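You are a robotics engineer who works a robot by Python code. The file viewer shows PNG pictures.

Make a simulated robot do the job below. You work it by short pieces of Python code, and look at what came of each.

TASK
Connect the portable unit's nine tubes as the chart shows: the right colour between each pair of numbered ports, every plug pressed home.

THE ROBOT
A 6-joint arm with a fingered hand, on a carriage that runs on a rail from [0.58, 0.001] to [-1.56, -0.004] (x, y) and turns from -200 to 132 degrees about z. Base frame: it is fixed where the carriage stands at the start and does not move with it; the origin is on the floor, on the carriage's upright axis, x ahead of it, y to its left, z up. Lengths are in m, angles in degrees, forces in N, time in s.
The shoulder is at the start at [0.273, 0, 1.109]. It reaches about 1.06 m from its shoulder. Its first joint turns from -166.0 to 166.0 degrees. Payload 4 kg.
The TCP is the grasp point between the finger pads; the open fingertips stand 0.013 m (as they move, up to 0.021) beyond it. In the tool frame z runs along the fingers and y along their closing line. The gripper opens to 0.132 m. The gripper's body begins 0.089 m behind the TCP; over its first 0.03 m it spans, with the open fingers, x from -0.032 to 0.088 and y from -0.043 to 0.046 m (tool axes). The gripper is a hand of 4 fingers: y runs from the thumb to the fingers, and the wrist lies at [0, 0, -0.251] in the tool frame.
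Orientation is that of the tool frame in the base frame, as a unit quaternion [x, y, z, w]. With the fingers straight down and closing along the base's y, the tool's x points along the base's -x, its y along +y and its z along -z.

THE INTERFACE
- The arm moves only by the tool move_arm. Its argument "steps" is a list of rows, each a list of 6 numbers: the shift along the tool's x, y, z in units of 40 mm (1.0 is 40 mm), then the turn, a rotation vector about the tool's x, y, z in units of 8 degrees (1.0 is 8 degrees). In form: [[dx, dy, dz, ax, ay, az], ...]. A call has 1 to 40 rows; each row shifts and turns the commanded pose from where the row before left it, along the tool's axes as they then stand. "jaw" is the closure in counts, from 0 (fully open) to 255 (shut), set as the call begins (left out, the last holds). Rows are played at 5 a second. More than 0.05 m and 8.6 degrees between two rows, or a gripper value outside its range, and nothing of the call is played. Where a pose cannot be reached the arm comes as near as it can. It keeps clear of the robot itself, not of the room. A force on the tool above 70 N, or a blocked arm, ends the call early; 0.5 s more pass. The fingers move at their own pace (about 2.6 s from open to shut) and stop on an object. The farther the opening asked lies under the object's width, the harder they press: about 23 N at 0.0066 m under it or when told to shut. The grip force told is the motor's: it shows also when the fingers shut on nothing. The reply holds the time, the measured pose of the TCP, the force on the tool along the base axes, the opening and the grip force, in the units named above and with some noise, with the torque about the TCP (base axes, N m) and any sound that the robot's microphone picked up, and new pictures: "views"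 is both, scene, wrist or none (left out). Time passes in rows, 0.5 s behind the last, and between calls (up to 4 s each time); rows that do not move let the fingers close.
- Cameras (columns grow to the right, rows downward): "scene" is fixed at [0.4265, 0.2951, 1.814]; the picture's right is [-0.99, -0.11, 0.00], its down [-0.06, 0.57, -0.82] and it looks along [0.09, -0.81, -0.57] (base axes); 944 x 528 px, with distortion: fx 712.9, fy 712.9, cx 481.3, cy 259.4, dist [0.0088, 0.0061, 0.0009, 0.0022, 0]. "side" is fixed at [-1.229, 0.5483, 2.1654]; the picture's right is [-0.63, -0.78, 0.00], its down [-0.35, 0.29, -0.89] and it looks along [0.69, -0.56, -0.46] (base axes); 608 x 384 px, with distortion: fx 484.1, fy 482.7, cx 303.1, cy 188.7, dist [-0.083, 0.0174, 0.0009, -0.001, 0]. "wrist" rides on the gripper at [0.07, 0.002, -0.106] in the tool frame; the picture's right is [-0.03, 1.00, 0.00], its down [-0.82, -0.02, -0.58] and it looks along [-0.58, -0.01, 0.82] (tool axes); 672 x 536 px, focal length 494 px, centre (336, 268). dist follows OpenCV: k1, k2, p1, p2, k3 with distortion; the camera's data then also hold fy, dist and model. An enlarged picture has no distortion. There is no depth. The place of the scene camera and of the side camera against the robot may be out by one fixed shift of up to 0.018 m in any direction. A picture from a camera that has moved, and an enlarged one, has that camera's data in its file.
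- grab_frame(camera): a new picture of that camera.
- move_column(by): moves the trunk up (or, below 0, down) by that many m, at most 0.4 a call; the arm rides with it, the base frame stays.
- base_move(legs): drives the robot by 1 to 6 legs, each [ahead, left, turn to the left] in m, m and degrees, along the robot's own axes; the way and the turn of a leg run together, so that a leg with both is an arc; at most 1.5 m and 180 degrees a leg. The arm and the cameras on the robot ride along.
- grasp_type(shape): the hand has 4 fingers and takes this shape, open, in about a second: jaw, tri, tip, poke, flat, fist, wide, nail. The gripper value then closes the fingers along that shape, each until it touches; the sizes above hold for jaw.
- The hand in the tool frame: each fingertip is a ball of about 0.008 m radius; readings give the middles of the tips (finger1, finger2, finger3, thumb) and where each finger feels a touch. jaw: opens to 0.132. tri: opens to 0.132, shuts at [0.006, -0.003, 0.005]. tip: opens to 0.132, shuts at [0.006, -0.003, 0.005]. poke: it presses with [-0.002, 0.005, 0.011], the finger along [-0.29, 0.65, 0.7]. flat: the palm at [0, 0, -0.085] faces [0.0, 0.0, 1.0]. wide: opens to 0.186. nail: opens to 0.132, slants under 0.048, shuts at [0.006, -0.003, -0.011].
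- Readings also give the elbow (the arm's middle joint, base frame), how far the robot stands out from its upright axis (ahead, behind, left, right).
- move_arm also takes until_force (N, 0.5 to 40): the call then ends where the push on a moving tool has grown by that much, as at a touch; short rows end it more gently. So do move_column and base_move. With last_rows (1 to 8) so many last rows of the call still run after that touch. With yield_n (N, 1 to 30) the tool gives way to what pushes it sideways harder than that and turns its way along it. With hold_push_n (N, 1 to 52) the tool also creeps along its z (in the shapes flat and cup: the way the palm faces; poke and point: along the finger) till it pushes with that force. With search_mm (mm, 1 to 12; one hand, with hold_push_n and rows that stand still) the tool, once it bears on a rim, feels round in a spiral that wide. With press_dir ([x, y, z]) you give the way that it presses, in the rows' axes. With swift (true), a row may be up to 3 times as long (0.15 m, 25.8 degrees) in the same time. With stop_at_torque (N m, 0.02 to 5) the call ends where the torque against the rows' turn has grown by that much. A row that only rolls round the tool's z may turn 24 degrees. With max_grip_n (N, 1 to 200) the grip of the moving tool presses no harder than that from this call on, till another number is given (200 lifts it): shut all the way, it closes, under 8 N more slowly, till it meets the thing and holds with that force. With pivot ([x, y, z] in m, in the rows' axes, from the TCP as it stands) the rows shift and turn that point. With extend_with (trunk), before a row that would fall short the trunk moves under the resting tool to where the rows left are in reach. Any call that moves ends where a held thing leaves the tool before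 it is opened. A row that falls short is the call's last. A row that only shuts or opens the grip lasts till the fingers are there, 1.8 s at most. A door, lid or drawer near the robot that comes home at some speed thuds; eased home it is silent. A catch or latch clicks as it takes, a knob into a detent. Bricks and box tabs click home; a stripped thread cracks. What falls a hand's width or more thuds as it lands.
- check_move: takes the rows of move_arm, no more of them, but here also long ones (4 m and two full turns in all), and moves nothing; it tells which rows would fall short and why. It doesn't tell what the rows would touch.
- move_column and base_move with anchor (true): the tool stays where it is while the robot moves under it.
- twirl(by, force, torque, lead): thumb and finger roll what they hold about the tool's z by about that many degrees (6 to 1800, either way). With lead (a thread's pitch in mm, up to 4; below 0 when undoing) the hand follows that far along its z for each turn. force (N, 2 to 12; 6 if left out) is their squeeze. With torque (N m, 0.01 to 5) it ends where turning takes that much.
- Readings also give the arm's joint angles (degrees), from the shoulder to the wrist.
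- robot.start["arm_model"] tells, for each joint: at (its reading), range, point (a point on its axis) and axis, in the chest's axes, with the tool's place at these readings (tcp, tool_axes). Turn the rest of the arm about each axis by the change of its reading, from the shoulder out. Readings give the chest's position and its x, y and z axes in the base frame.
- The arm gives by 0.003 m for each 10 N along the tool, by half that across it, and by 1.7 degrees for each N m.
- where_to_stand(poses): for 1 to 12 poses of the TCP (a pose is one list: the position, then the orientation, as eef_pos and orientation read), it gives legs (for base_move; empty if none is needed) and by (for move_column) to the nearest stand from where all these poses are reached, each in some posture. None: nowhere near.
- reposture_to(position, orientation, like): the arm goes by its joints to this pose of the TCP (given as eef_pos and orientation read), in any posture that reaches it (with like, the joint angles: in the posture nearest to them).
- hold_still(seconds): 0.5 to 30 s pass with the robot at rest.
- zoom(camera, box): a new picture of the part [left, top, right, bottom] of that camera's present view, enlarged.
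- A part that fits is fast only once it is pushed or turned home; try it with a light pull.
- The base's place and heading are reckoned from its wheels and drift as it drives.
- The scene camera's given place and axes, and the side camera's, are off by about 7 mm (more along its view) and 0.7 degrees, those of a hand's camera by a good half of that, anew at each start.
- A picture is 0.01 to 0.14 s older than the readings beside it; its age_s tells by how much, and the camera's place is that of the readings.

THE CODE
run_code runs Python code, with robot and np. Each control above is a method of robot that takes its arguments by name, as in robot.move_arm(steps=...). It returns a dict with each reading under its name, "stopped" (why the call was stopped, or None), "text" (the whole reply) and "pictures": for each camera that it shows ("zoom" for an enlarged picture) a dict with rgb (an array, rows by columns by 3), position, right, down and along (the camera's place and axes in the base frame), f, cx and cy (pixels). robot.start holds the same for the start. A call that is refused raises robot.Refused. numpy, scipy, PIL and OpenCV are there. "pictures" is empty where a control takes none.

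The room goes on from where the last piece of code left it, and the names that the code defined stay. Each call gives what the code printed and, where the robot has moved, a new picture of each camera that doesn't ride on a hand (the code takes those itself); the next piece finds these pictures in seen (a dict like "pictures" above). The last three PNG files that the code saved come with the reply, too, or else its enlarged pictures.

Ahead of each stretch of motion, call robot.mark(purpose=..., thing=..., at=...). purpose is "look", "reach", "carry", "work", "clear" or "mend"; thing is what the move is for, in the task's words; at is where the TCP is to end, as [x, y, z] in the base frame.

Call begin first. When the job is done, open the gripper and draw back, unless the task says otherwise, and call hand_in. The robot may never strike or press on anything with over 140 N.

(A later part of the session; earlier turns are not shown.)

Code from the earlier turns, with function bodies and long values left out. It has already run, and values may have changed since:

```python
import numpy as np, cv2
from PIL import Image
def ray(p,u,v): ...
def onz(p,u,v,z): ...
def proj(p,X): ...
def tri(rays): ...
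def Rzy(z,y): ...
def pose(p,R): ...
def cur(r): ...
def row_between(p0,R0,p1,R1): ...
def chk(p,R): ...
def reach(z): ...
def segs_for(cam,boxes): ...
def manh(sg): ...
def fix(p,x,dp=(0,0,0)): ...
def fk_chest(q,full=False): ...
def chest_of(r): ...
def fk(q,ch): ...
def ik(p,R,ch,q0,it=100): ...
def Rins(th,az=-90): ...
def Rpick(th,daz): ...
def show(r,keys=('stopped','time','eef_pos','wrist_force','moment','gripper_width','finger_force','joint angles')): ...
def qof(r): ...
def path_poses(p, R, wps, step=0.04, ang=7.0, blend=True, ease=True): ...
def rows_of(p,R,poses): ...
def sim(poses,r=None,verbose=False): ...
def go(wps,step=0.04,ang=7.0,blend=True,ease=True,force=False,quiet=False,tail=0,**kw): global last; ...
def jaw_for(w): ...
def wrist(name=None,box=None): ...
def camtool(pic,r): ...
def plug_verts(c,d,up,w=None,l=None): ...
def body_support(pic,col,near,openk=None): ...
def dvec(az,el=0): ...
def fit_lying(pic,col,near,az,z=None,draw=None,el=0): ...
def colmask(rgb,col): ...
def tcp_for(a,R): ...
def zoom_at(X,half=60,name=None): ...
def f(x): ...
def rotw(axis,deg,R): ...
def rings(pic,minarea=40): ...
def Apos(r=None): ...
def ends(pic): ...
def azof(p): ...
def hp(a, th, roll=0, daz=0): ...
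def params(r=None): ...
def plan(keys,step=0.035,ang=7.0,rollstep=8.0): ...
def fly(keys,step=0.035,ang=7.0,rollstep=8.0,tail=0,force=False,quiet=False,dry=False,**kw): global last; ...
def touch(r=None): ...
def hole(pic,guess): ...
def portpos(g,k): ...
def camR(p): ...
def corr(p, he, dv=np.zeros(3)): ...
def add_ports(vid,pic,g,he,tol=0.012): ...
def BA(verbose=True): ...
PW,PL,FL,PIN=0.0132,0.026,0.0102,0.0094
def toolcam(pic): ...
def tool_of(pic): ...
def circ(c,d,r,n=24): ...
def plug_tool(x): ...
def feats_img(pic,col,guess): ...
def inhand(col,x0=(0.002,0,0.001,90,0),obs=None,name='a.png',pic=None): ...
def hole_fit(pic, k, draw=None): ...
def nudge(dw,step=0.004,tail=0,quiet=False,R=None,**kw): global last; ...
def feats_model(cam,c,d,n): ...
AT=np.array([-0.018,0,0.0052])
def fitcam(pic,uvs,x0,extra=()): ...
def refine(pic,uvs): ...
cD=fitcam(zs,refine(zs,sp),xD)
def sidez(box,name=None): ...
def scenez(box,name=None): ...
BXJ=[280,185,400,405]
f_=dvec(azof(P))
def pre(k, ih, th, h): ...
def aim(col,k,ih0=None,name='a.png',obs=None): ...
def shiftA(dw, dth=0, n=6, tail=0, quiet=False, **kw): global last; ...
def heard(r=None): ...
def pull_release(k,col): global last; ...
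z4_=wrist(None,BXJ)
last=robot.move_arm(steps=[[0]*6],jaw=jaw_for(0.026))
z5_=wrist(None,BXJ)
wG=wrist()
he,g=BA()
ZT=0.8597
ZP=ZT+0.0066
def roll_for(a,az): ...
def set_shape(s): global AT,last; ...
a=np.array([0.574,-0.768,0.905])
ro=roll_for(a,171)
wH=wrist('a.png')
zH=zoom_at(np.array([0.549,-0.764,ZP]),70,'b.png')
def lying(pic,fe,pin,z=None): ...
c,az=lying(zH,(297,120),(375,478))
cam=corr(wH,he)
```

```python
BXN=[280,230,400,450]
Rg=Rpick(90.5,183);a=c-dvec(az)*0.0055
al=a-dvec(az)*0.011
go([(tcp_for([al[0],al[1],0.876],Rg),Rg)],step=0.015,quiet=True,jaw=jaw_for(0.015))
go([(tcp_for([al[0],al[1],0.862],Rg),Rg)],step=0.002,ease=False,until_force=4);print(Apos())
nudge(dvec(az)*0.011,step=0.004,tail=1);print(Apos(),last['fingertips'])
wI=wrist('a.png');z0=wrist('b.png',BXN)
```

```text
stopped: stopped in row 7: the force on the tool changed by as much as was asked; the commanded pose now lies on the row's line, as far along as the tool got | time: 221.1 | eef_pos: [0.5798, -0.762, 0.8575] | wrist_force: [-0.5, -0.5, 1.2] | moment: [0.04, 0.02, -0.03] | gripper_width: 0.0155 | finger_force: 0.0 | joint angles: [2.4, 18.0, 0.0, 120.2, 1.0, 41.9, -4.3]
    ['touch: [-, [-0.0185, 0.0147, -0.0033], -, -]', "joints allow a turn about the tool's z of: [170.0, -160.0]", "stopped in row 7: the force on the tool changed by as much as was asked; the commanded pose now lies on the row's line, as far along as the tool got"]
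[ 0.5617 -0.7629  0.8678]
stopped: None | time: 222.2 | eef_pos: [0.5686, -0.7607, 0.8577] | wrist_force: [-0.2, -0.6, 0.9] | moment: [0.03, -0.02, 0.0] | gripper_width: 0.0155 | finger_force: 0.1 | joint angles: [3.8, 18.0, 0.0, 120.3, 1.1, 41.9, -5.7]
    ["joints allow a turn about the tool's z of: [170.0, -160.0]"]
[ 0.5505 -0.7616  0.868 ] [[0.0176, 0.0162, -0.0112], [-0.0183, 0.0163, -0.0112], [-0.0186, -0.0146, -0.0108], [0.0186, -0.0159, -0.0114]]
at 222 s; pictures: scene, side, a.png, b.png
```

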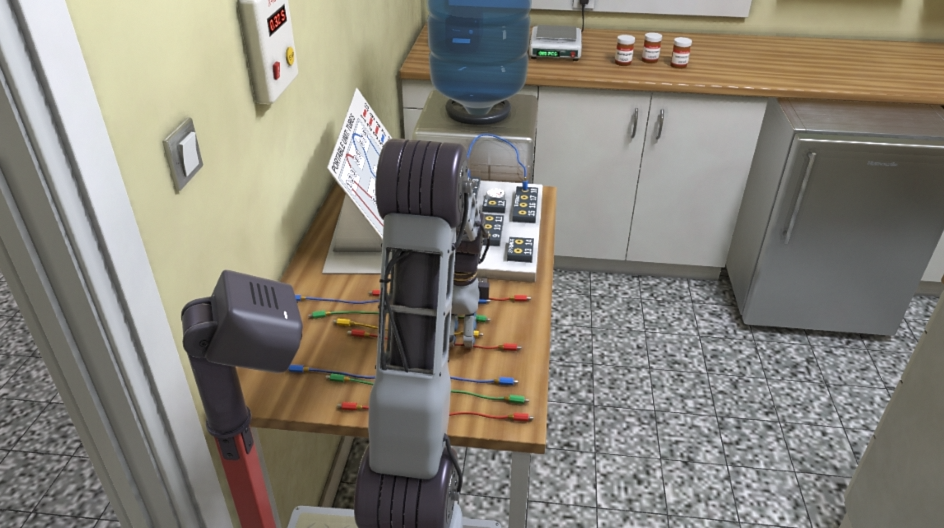

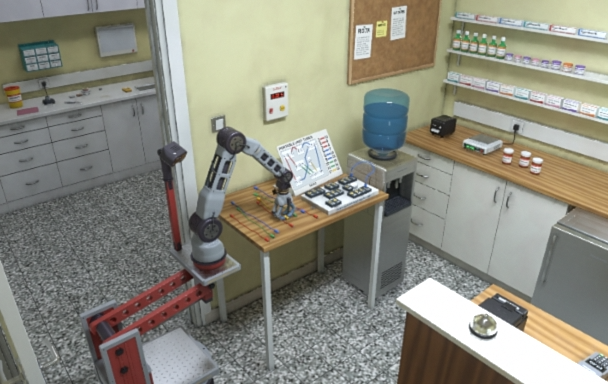

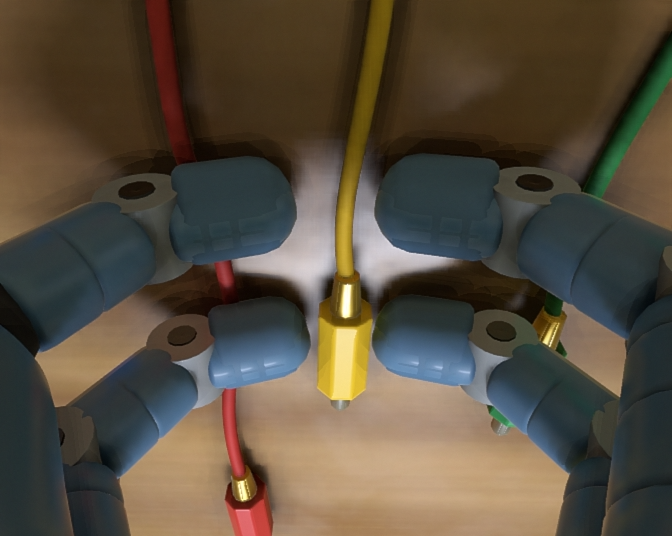

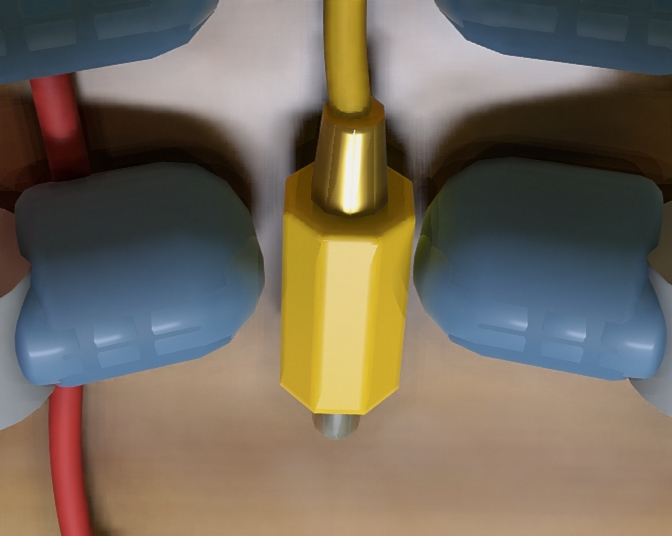

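```python
def grab(col,lift=0.012):
    global last
    last=robot.move_arm(steps=[[0]*6]*4,jaw=255,hold_push_n=3);show(last)
    for i in range(3):
        z0=last['eef_pos'][2];nudge([0,0,lift],step=0.006,tail=2)
        if not last['stopped']: break
    print(last['fingertips'],Apos())
grab('y')
z0=wrist('b.png',BXN)
ih=inhand('y',x0=(0.004,0,0.001,92,0),pic=z0,name='a.png')
```

```text
stopped: None | time: 225.4 | eef_pos: [0.5688, -0.761, 0.8574] | wrist_force: [-0.3, 0.6, 3.3] | moment: [0.01, -0.01, 0.03] | gripper_width: 0.0011 | finger_force: 23.2 | joint angles: [3.8, 18.1, 0.0, 120.2, 1.2, 41.9, -5.8]
    ['mean force: [-0.16, 0.87, 2.74]', 'touch: [-, [-0.0183, 0.0064, -0.0129], [-0.0179, -0.0064, -0.0113], [0.0157, -0.0042, -0.0027]]', "joints allow a turn about the tool's z of: [170.0, -160.0]"]
stopped: None | time: 226.5 | eef_pos: [0.5696, -0.7614, 0.8668] | wrist_force: [-0.5, -0.3, -1.3] | moment: [-0.04, -0.02, 0.02] | gripper_width: 0.0006 | finger_force: 23.0 | joint angles: [3.8, 17.0, 0.0, 119.7, 1.1, 43.4, -5.7]
    ['mean force: [0.41, 0.22, -0.01]', 'touch: [-, [-0.018, 0.0068, -0.0125], [-0.0182, -0.0062, -0.0113], -]', "joints allow a turn about the tool's z of: [170.0, -160.0]"]
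[[0.0182, 0.0061, -0.0109], [-0.0185, 0.0121, -0.0115], [-0.0181, -0.0106, -0.0122], [0.0199, -0.0063, -0.01]] [ 0.5515 -0.7623  0.8771]
in hand [-0.0062 -0.0003 -0.0001 71.4566 -0.4245] obs [  9.5    282.5    351.5    339.3057 343.    ] res [ 26.2 -41.1   0.    0.   -0.   -1.1  -0.1]
at 227 s; pictures: scene, side, b.png, a.png
```

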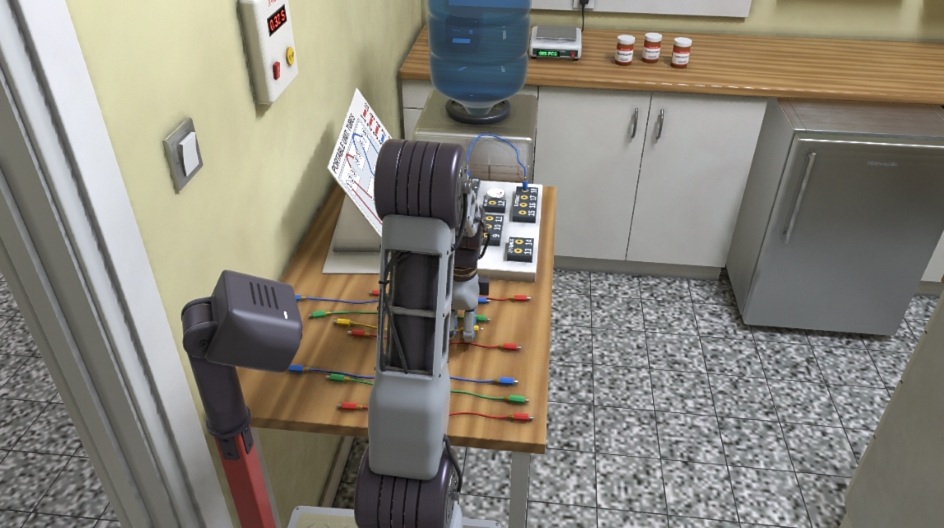

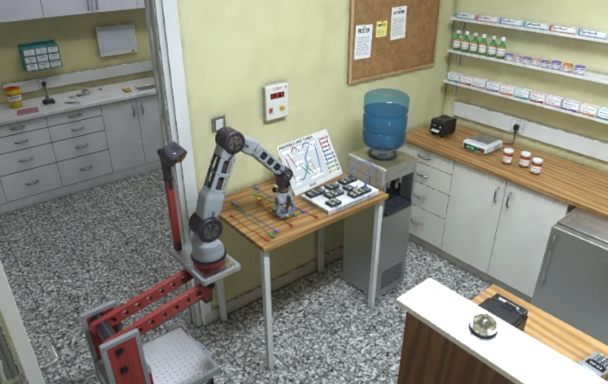

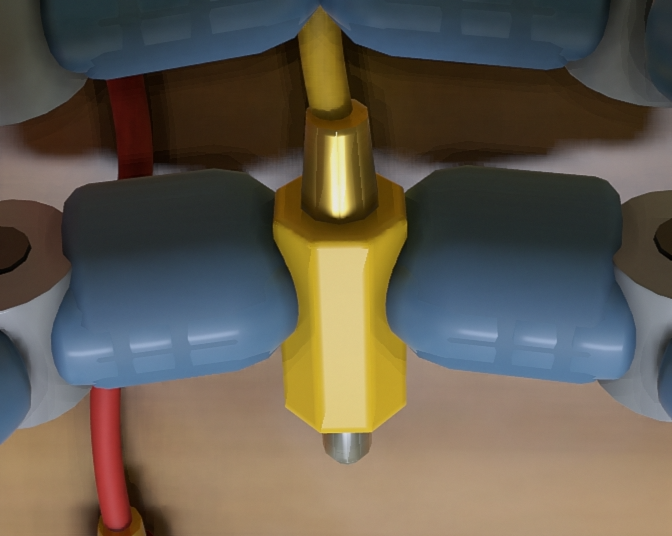

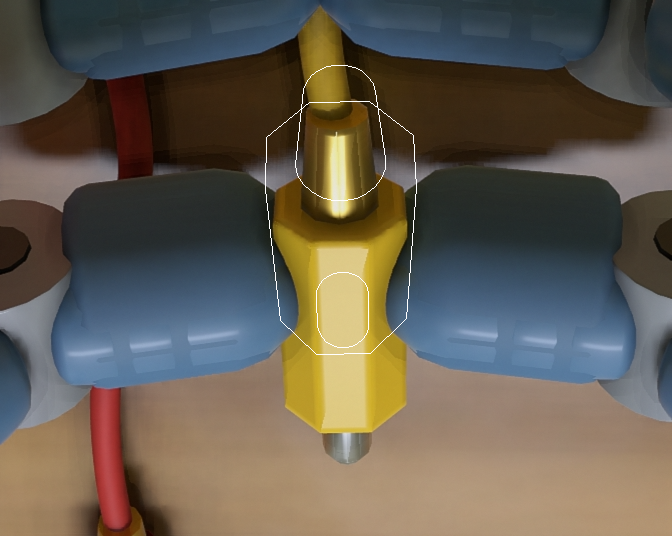

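```python
ih=inhand('y',x0=(0.004,0,0.001,92,0),pic=z0,name=None,obs=[105,222,432,339,346])
robot.mark(purpose='carry',thing='yellow tube to port 12',at=[0.549,-1.215,0.96])
keys=[([0.575,-0.77,0.96],22,-92),([0.575,-0.81,1.08],58,-90),([0.53,-0.90,1.16],85,-90),([0.485,-0.985,1.16],90,-90)]
fly(keys,step=0.028,ang=6,dry=True)
fly(keys,step=0.028,ang=6,tail=4)
s1=sidez([295,150,365,210],'a.png');s2=scenez([440,170,540,290],'b.png')
```

```text
in hand [ 0.0056 -0.0002  0.0011 93.5678  0.162 ] obs [105. 222. 432. 339. 346.] res [-1.4  0.9  0.  -0.   0.   0.4  0. ]
19 []
[[  3.  15. 121.   1.  41.  -5.]
 [  1.   6. 126.   0.  33.  -3.]
 [  0.  -1. 130.   0.  24.  -2.]
 [  0.  -7. 133.   0.  14.  -1.]
 [  0. -10. 135.   0.   3.  -0.]
 [  1. -10. 137.  -0. -10.   0.]
 [  3.  -6. 135.  -0. -26.   0.]
 [  5.   1. 130.  -0. -37.   0.]
 [  7.   8. 124.  -0. -41.   0.]
 [  8.  12. 119.  -0. -41.   0.]] [  8.  12. 119.  -0. -41.   0.]
stopped: None | time: 232.4 | eef_pos: [0.5025, -0.9978, 1.1599] | wrist_force: [-0.4, -0.6, -0.6] | moment: [-0.01, -0.01, -0.03] | gripper_width: 0.0006 | finger_force: 22.8 | joint angles: [8.5, 12.3, 0.0, 118.9, -0.5, -41.4, 0.4]
    ['mean force: [-0.08, -0.12, -0.26]', 'touch: [-, [-0.0176, 0.0065, -0.0122], [-0.0186, -0.0058, -0.0117], -]', "joints allow a turn about the tool's z of: [170.0, -170.0]"]
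at 233 s; pictures: scene, side, a.png, b.png
```

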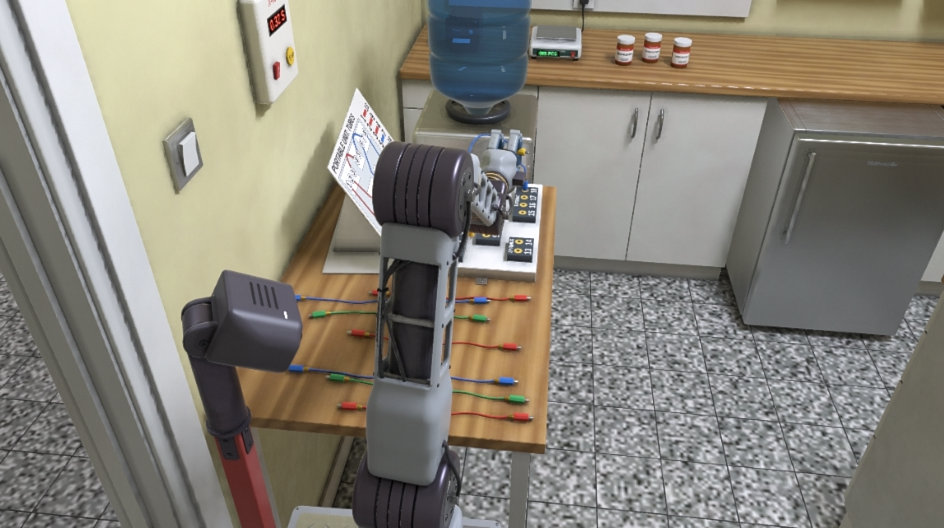

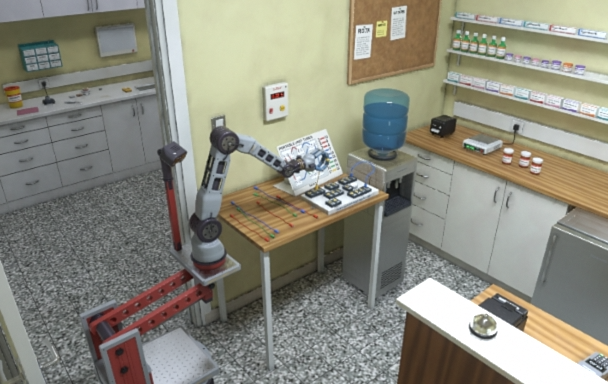

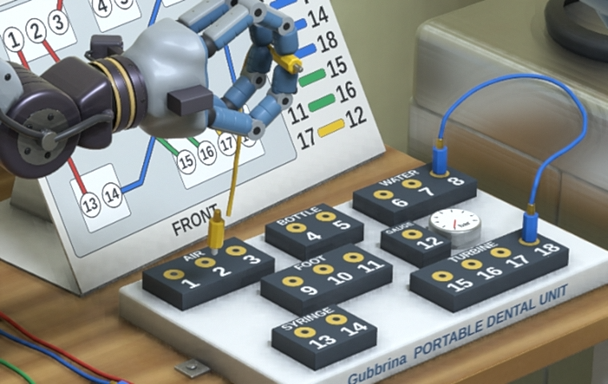

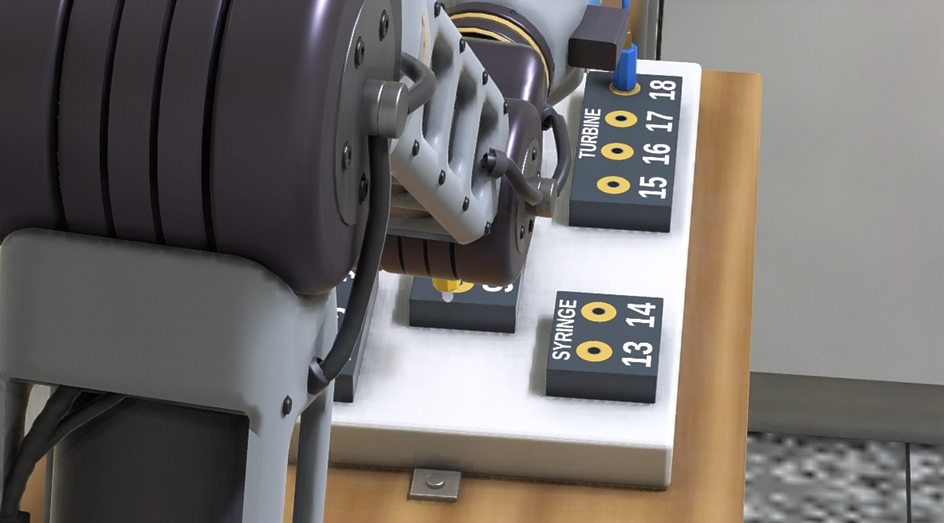

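```python
print(tri([ray(s1,214,254),ray(s2,447,301)]),Apos())
ims=[]
for i in range(4):
    a_=sidez([295,150,365,210]);b_=scenez([440,170,540,290])
    ims.append(np.concatenate([a_['rgb'][130:330,100:400],b_['rgb'][220:370,320:620]],0))
Image.fromarray(np.concatenate(ims,1)).save('a.png')
```

```text
(array([ 0.5451, -0.9614,  0.963 ]), [0.003, 0.003]) [ 0.4858 -0.9853  1.1599]
at 240 s; pictures: a.png
```

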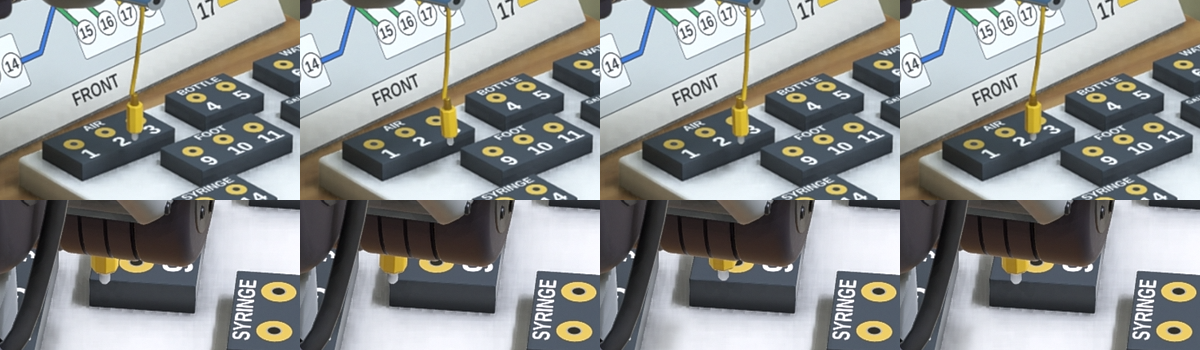

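```python
tipP2=tri([ray(a_,240,273),ray(b_,428,302)]);print(tipP2)
off=tipP2[0]-Apos();print('offset',off)
A0_=np.array([0.535,-1.002,0.887])-off;print(A0_)
apre=pre(12,ih,78,0.012);print(apre)
keys=[(A0_+[0,0,0.015],90,-90),(A0_+[0,-0.008,-0.004],90,-90),(A0_+[0.005,-0.06,-0.03],88,-85),([0.50,-1.13,1.015],82,-55),([0.535,-1.185,0.972],78,-15),(apre,78,0)]
fly(keys,step=0.02,dry=True)
fly(keys,step=0.02,tail=2)
wJ=wrist('b.png');sidez([300,160,385,220],'c.png')
z0=wrist('a.png',BXN)
```

```text
(array([ 0.5588, -1.0046,  0.9285]), [0.0003, 0.0003])
offset [ 0.073  -0.0193 -0.2314]
[ 0.462  -0.9827  1.1184]
[ 0.5497 -1.2084  0.946 ]
20 []
[[  9.  13. 120.  -0. -42.   0.]
 [ 10.  16. 121.  -0. -47.   0.]
 [ 10.  21. 116.  -0. -46.   2.]
 [  9.  26. 110.  -0. -43.   7.]
 [  8.  30. 105.  -0. -41.  16.]
 [  7.  34. 100.  -0. -38.  28.]
 [  6.  38.  95.  -0. -34.  41.]
 [  5.  41.  90.  -0. -30.  57.]
 [  5.  44.  86.  -0. -28.  73.]
 [  4.  48.  81.  -0. -27.  87.]] [  4.  49.  80.  -0. -27.  90.]
stopped: None | time: 248.7 | eef_pos: [0.5484, -1.2208, 0.961] | wrist_force: [0.3, 0.3, -0.5] | moment: [0.02, 0.02, 0.03] | gripper_width: 0.0005 | finger_force: 22.6 | joint angles: [3.8, 48.9, 0.0, 80.0, 0.5, -26.7, 89.3]
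    ['mean force: [-0.3, 0.06, -0.03]', 'touch: [-, [-0.0185, 0.0077, -0.012], [-0.0174, -0.0062, -0.0122], -]', "joints allow a turn about the tool's z of: [80.0, -260.0]"]
at 249 s; pictures: scene, side, b.png, c.png, a.png
```

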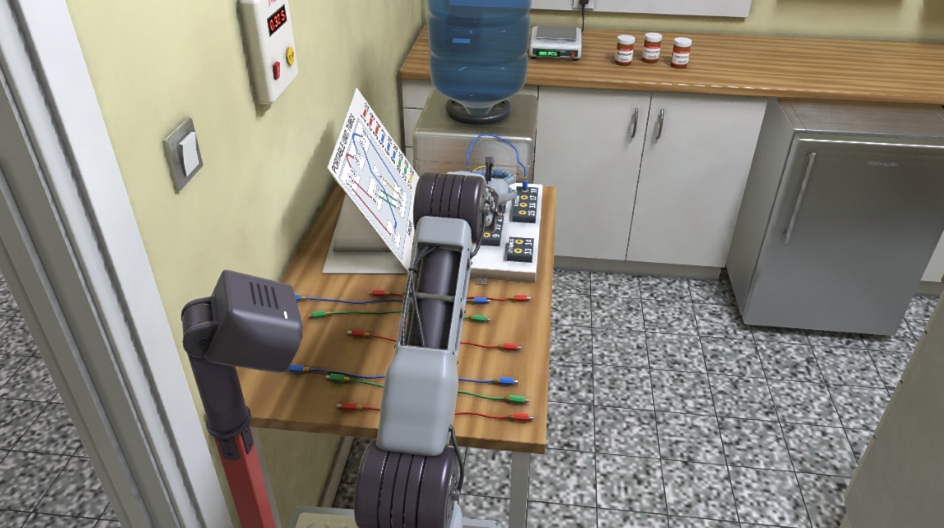

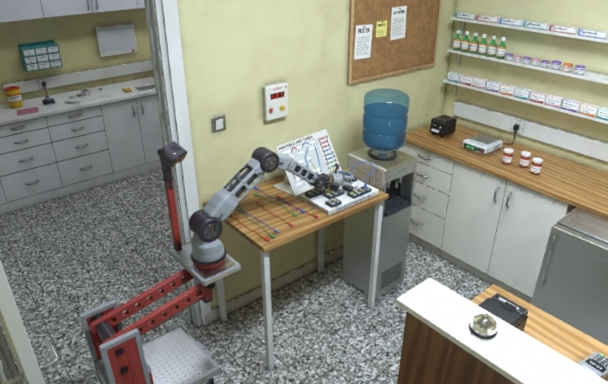

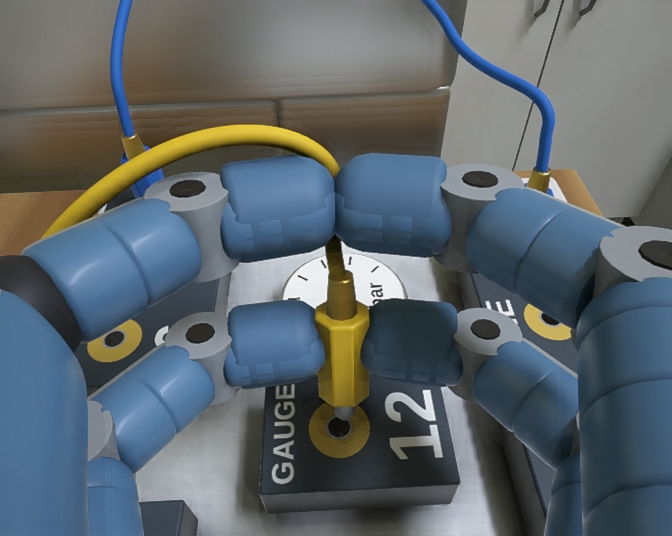

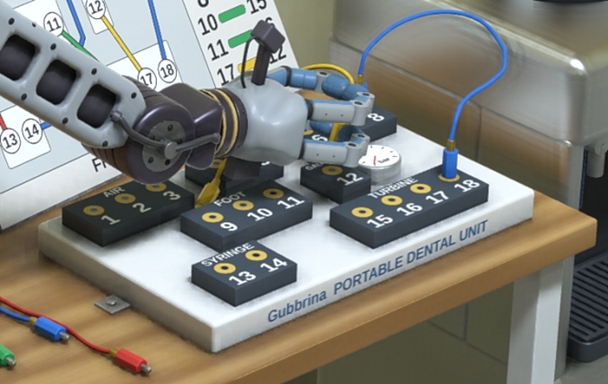

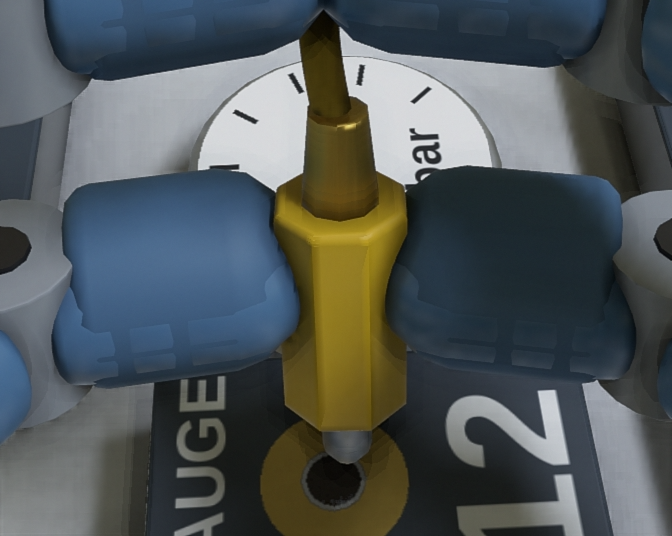

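```python
def hook(col,k,ih,obs=None):
    global last
    f=dvec(azof(portpos(g,k)))
    robot.mark(purpose='work',thing=f'plug into port {k}',at=(np.array(last['eef_pos'])+ih['delta']-[0,0,0.009]).tolist())
    dl=ih['delta']+f*0.0009
    if dl[2]<-0.007 or np.hypot(dl[0],dl[1])>0.0006:
        nudge(dl+[0,0,0.004],step=0.006,tail=2,quiet=True)
        ih=aim(col,k,ih,name=None,obs=obs);dl=ih['delta']+f*0.0009
    if np.hypot(dl[0],dl[1])>0.0007: nudge([dl[0],dl[1],dl[2]+0.0025],quiet=True);dz=-0.0025
    else: dz=dl[2]
    nudge([0,0,dz-0.006],step=0.0012,until_force=2.5)
    return aim(col,k,ih,obs=obs)
ob=[104,220,431,339,346]
ih=aim('y',12,ih,name=None,obs=ob)
ih=hook('y',12,ih,obs=ob)
```

```text
in hand [ 0.0054 -0.0002  0.0011 93.752   0.161 ] obs [104. 220. 431. 339. 346.] res [-1.7  1.   0.  -0.   0.   0.4  0. ]
hole [ 0.5501 -1.2028  0.9068] r 0.00915 57 grid [ 0.5501 -1.2019  0.9068] | tip [ 0.5485 -1.2009  0.9195] dir [ 0.0036  0.2762 -0.9611] | hole-tip [ 0.0016 -0.002  -0.0128] | pose [ 0.5477 -1.2215  0.9619]
in hand [ 0.0054 -0.0002  0.0011 93.752   0.161 ] obs [104. 220. 431. 339. 346.] res [-1.7  1.   0.  -0.   0.   0.4  0. ]
hole [ 0.5499 -1.2025  0.9068] r 0.0092 56 grid [ 0.5501 -1.2019  0.9068] | tip [ 0.5497 -1.2033  0.9117] dir [ 0.0015  0.2753 -0.9613] | hole-tip [ 0.0002  0.0008 -0.0049] | pose [ 0.549  -1.2239  0.9541]
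stopped: stopped in row 8: the force on the tool changed by as much as was asked; the commanded pose now lies on the row's line, as far along as the tool got | time: 251.7 | eef_pos: [0.5486, -1.2249, 0.9474] | wrist_force: [0.0, -0.6, 0.4] | moment: [0.01, -0.01, -0.01] | gripper_width: 0.0003 | finger_force: 23.0 | joint angles: [3.6, 50.5, 0.0, 79.4, 0.8, -27.6, 89.0]
    ['touch: [-, [-0.018, 0.0065, -0.0115], [-0.0178, -0.0063, -0.0118], -]', "joints allow a turn about the tool's z of: [80.0, -260.0]", "stopped in row 8: the force on the tool changed by as much as was asked; the commanded pose now lies on the row's line, as far along as the tool got"]
in hand [ 0.0054 -0.0002  0.0011 93.752   0.161 ] obs [104. 220. 431. 339. 346.] res [-1.7  1.   0.  -0.   0.   0.4  0. ]
hole [ 0.5511 -1.2021  0.9068] r 0.00917 55 grid [ 0.5501 -1.2019  0.9068] | tip [ 0.551  -1.2033  0.9046] dir [ 0.0034  0.2768 -0.9609] | hole-tip [0.0001 0.0012 0.0022] | pose [ 0.5502 -1.224   0.947 ]
at 252 s; pictures: scene, side, a.png
```

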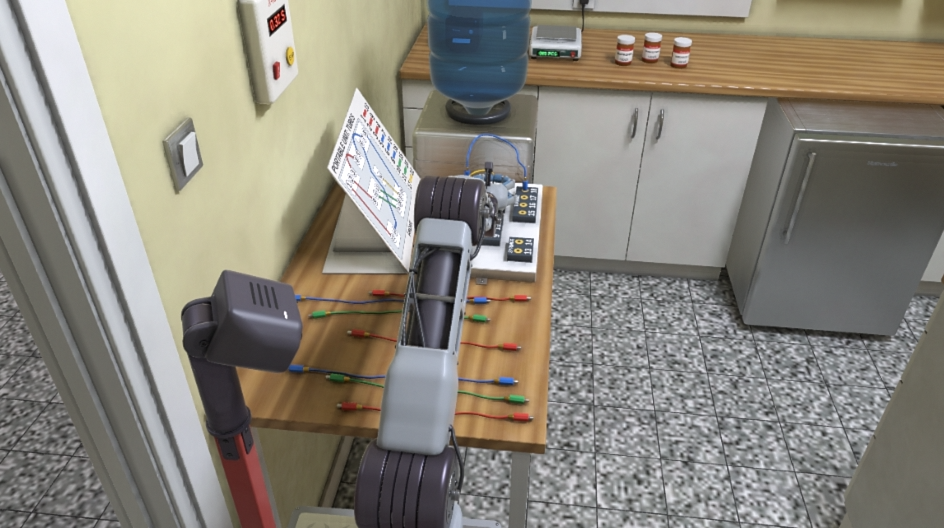

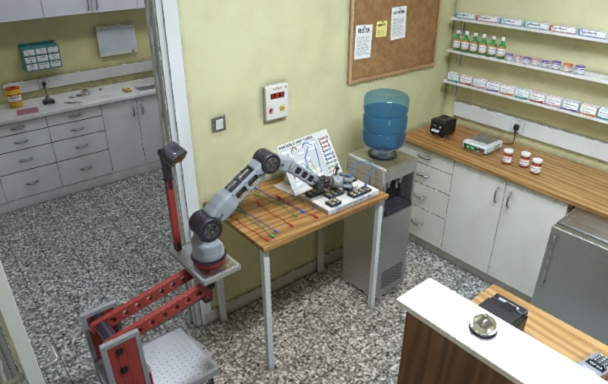

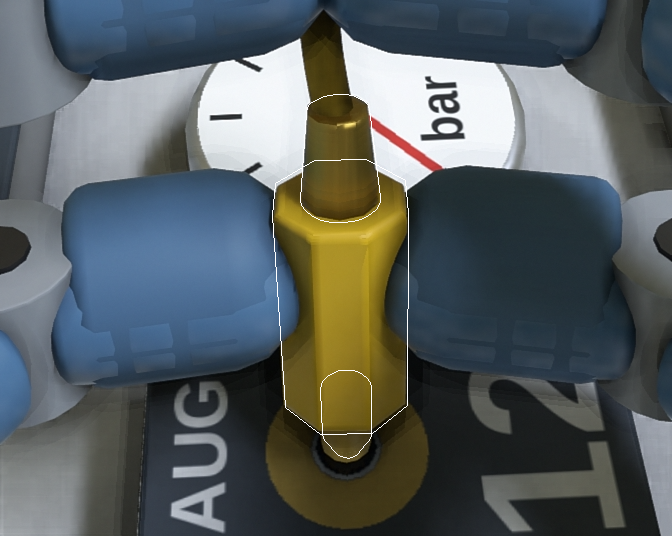

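```python
def upright(ih,th_end=76):
    global last
    last=robot.move_arm(steps=[[0]*6]*2,jaw=243)
    if last['stopped']: print('(',last['stopped'][:50],')')
    L=PL/2+PIN+ih['x'][0];dw=ih['dw'];back=np.array([dw[0],dw[1],0])*L;dth=th_end-params()[3]
    for i in range(2):
        a0=Apos();shiftA(back+[0,0,L*(1+dw[2])-0.0014],dth=dth,n=6,tail=2)
        if not(last['stopped'] and 'row 1' in last['stopped']): break
    print(last['fingertips'])
upright(ih)
z0=wrist('a.png',BXN)
```

```text
stopped: None | time: 254.8 | eef_pos: [0.5503, -1.2198, 0.9451] | wrist_force: [-0.8, -1.5, 1.7] | moment: [-0.03, 0.02, -0.01] | gripper_width: 0.0064 | finger_force: 0.0 | joint angles: [3.7, 49.4, 0.0, 80.5, 0.6, -26.1, 89.3]
    ['mean force: [-0.33, -1.74, 1.23]', 'touch: [-, [-0.0192, 0.0061, -0.0101], [-0.0179, -0.0053, -0.0103], -]', "joints allow a turn about the tool's z of: [80.0, -260.0]"]
[[0.0182, 0.0114, -0.011], [-0.0179, 0.0111, -0.0099], [-0.0181, -0.0122, -0.0104], [0.0196, -0.0105, -0.0114]]
at 255 s; pictures: scene, side, a.png
```

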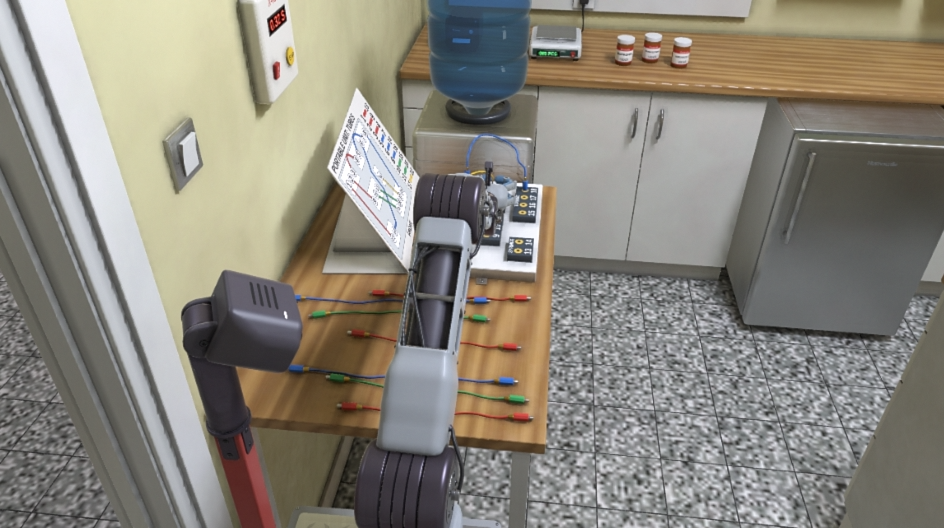

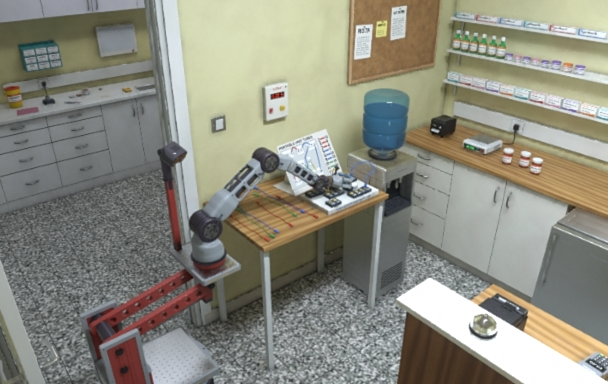

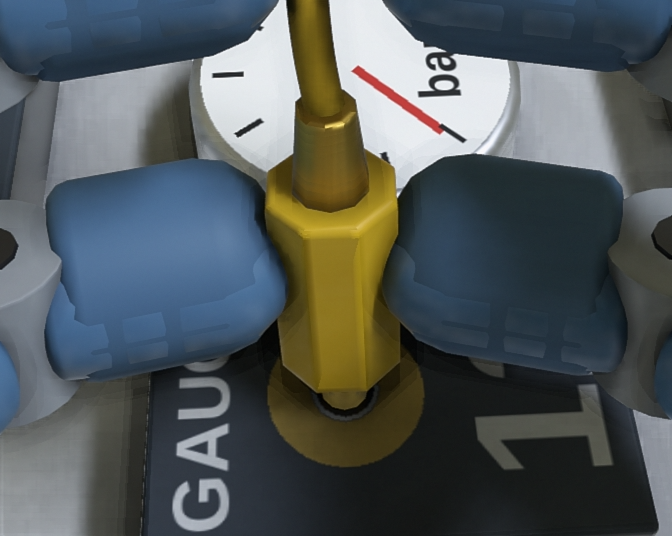

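```python
ih=aim('y',12,dict(x=np.array([0.003,0,0.001,82,0])),obs=[99,212,391,331,340],name='b.png');print(params(),last['eef_pos'],Apos())
L=PL/2+PIN+ih['x'][0];dw=ih['dw'];back=np.array([dw[0],dw[1],0])*L;print(back)
shiftA(back+[0,0,-0.0006],n=3,tail=2)
z0=wrist('a.png',BXN)
```

```text
in hand [ 0.0021 -0.0008  0.0012 81.5688  0.3905] obs [ 99. 212. 391. 331. 340.] res [-2.3  1.8 -0.  -0.   0.   0.5  0.1]
hole [ 0.5497 -1.2024  0.9068] r 0.00913 54 grid [ 0.5501 -1.2019  0.9068] | tip [ 0.5501 -1.2025  0.9073] dir [-0.0061  0.0949 -0.9955] | hole-tip [-0.0004  0.0002 -0.0005] | pose [ 0.5489 -1.2181  0.9468]
[ 0.5508 -1.2053  0.9301 76.108  -0.1027] [0.5503, -1.2198, 0.9451] [ 0.5508 -1.2053  0.9301]
[-0.0001  0.0023  0.    ]
stopped: None | time: 255.9 | eef_pos: [0.5492, -1.2163, 0.9463] | wrist_force: [1.0, -1.7, 2.5] | moment: [-0.04, 0.0, 0.0] | gripper_width: 0.0065 | finger_force: 0.0 | joint angles: [3.7, 49.1, 0.0, 81.2, 0.5, -26.5, 89.4]
    ['mean force: [-0.09, -1.67, 2.49]', 'touch: [-, [-0.0179, 0.0075, -0.0106], [-0.0189, -0.006, -0.0108], -]', "joints allow a turn about the tool's z of: [80.0, -260.0]"]
at 256 s; pictures: scene, side, b.png, a.png
```

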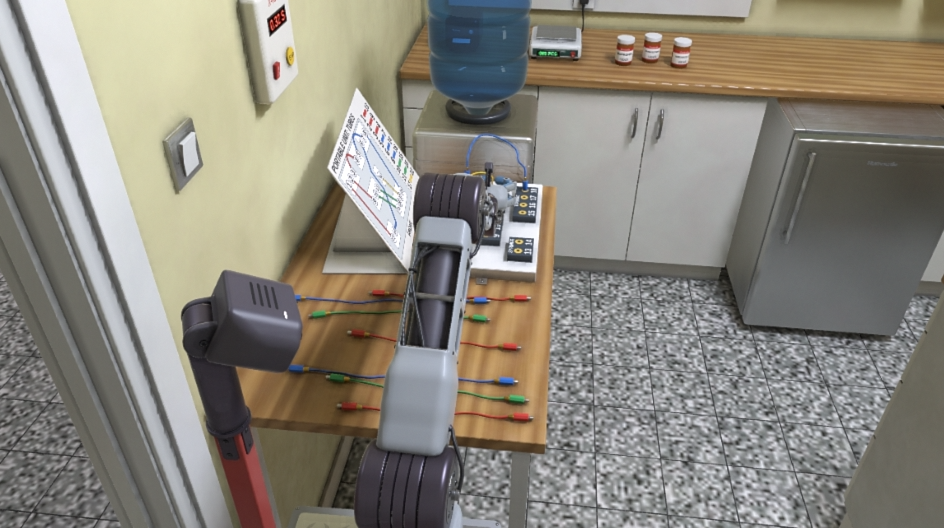

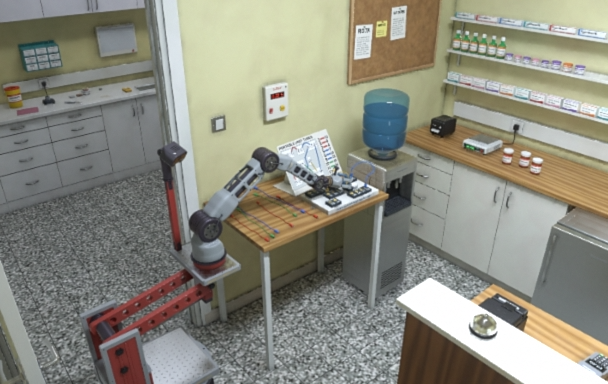

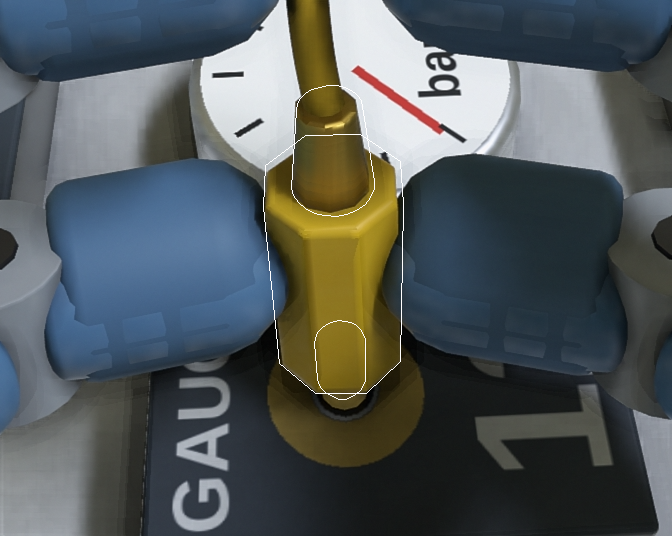

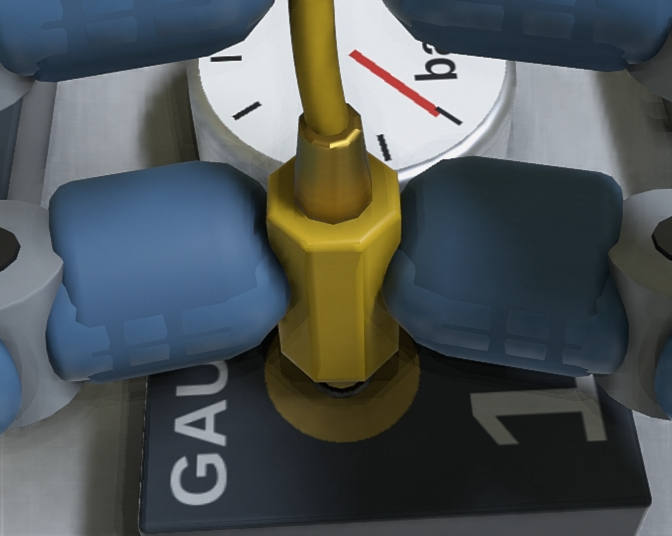

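```python
def press(k):
    global last
    f=dvec(azof(portpos(g,k)));bx=BXJ if AT[2]>0 else BXN
    F=np.array(last['mean force']);rel=np.clip(np.array([F[0],F[1],0])*0.0003,-0.001,0.001)
    nudge(rel,tail=2,jaw=255,quiet=True);z0=wrist(None,bx);zs=last['eef_pos'][2]
    nudge([0,0,-0.017],step=0.0017,tail=2,until_force=20);snap=bool(heard())
    z1=wrist(None,bx);print('went',round(zs-last['eef_pos'][2],4),'snap',snap)
    Image.fromarray(np.concatenate([q['rgb'][:,130:540] for q in(z0,z1)],1)).save('a.png')
    return snap
snap=press(12)
```

```text
stopped: None | time: 260.0 | eef_pos: [0.5491, -1.217, 0.9382] | wrist_force: [0.4, 0.3, 15.8] | moment: [0.18, 0.05, 0.01] | gripper_width: 0.0028 | finger_force: 23.2 | joint angles: [3.7, 50.1, 0.0, 81.1, 0.5, -27.7, 89.4]
    ['mean force: [0.74, -0.5, 14.99]', 'touch: [-, [-0.0178, 0.007, -0.0119], [-0.0192, -0.0058, -0.0111], -]', "joints allow a turn about the tool's z of: [80.0, -260.0]", 'heard: snap']
went 0.0061 snap True
at 260 s; pictures: scene, side, a.png
```

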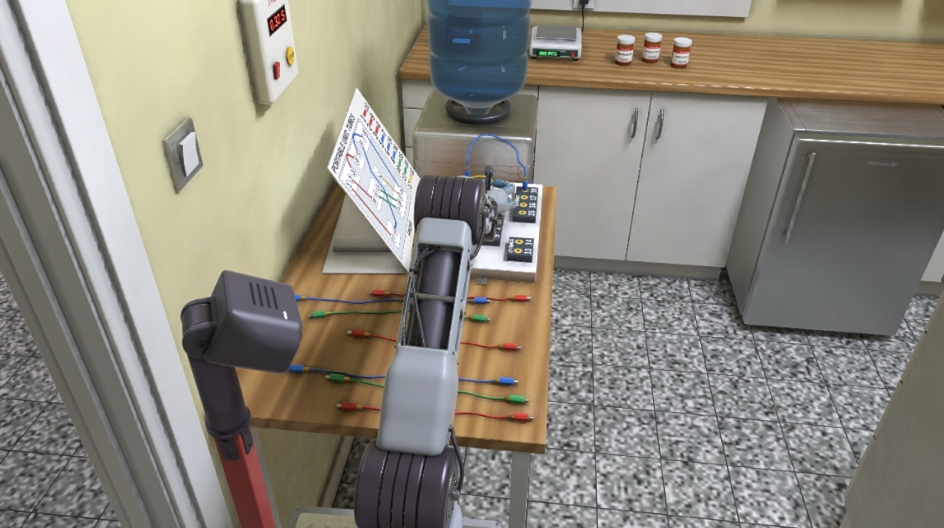

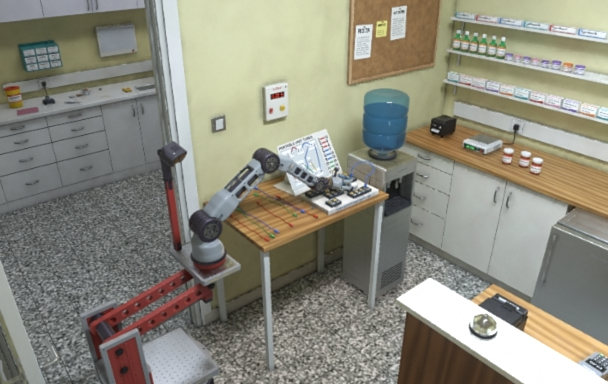

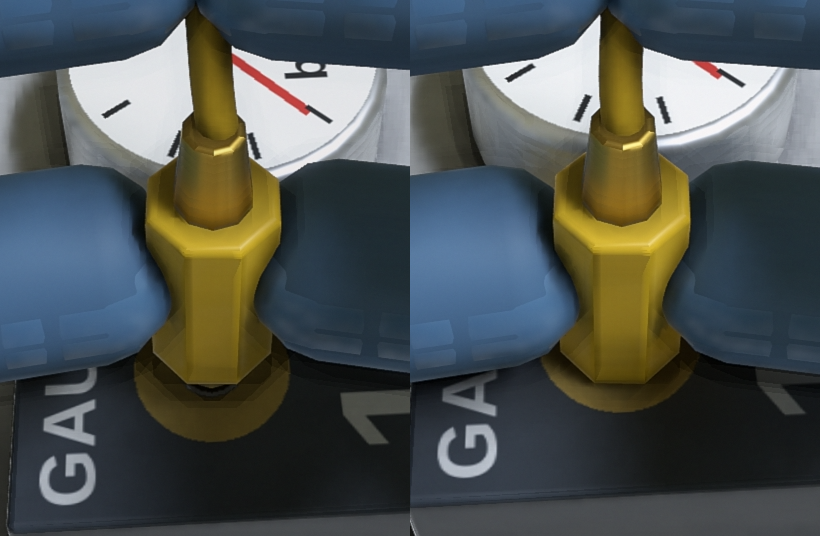

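```python
def pull(k):
    global last
    Fz=last['mean force'][2];bx=BXJ if AT[2]>0 else BXN
    nudge([0,0,Fz/1450+0.0038],step=0.004,tail=3,quiet=True);F=last['mean force'][2]
    if F>-1.2: nudge([0,0,0.0015+max(0,F)/1400],tail=3,quiet=True);F=last['mean force'][2]
    print('pull',F,last['eef_pos'],heard());return F<-1.0
def release(k,w=0.026,back=0.05,up=0.06,dx=0,th=70):
    global last
    f=dvec(azof(portpos(g,k)));a=Apos()
    robot.mark(purpose='clear',thing=f'plug in port {k}',at=(np.array(last['eef_pos'])-f*back+[dx,0,up]).tolist())
    nudge([0,0,-0.001],jaw=jaw_for(w),tail=2,quiet=True);a=Apos()
    fly([(a-f*0.026+[0,0,0.010],params()[3],0),(a-f*back+[dx,0,up],th,0)],step=0.02,tail=1)
if pull(12):
    release(12,back=0.07,up=0.09,th=60)
    wK=wrist('a.png');s1=sidez([315,175,365,208],'b.png');sidez([300,155,390,220],'c.png')
```

```text
pull -2.5 [0.5502, -1.2163, 0.9404] []
stopped: None | time: 264.8 | eef_pos: [0.5515, -1.151, 1.0262] | wrist_force: [-1.2, -0.5, 0.1] | moment: [-0.01, 0.01, 0.03] | gripper_width: 0.0266 | finger_force: 0.1 | joint angles: [3.7, 34.3, 0.0, 84.7, -6.5, 1.1, 96.4]
    ["joints allow a turn about the tool's z of: [160.0, -320.0]"]
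at 265 s; pictures: scene, side, a.png, b.png, c.png
```

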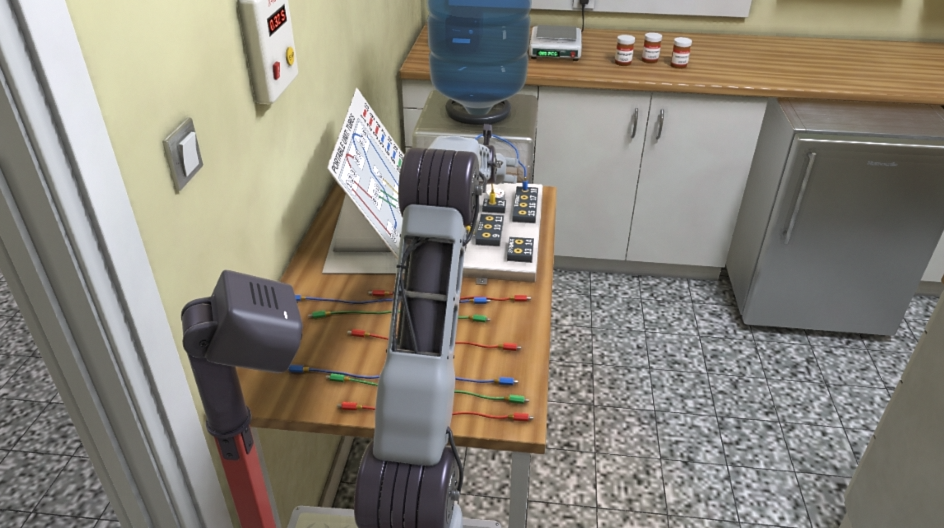

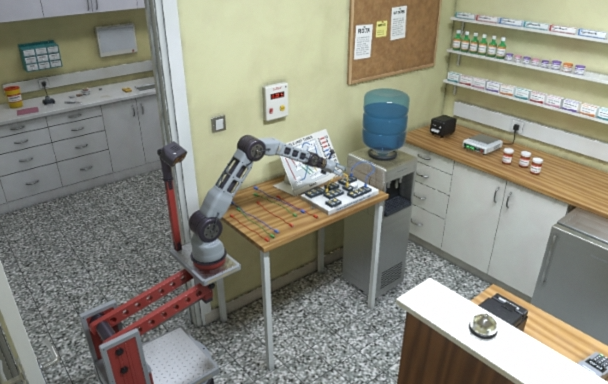

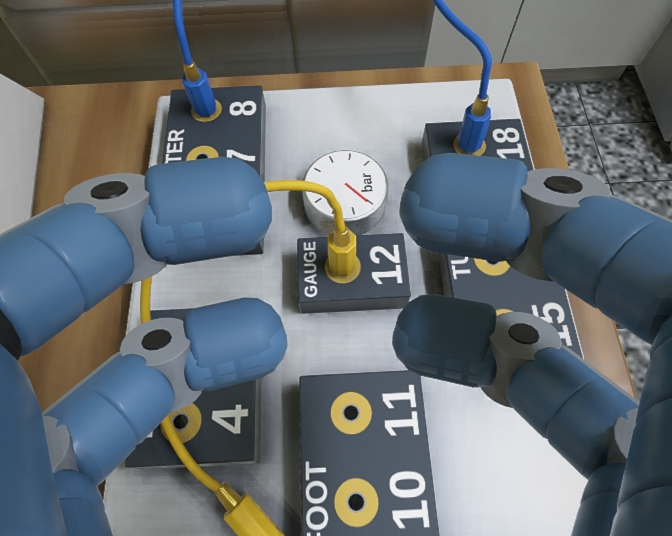

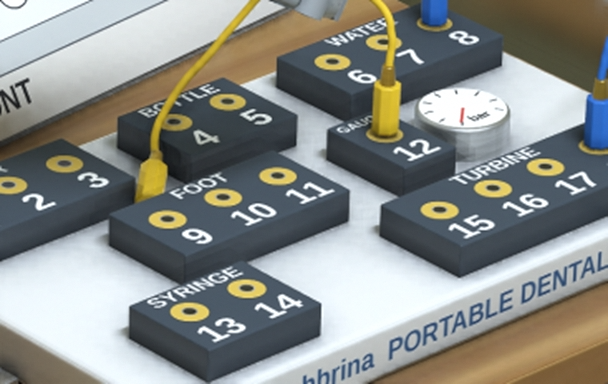

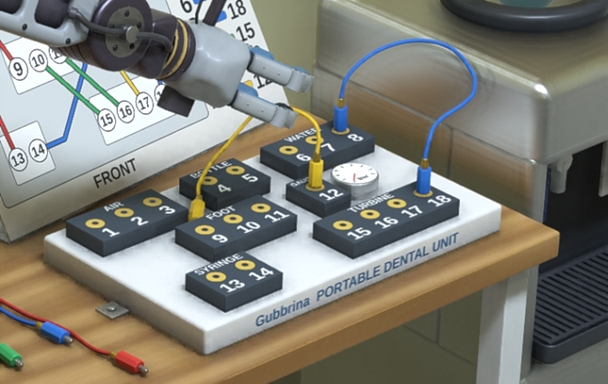

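```python
print(add_ports('wK',wK,g,he))
zK=wrist('a.png',[170,436,300,536]);s1=sidez([322,186,340,199],'b.png');s2=scenez([455,205,495,245],'c.png')
print(tri([ray(corr(wK,he),221,489),ray(s1,*(np.array([156,153.])*0+proj(s1,tri([ray(corr(wK,he),221,489),ray(fix(robot.zoom(camera='side',box=[315,175,365,208])['pictures']['zoom'],cD[3:],cD[:3]),156,153)])[0])[0]))]))
```

```text
[10, 11]
(array([ 0.6073, -1.1025,  0.9052]), [0.0002, 0.0002])
at 265 s; pictures: a.png, b.png, c.png
```

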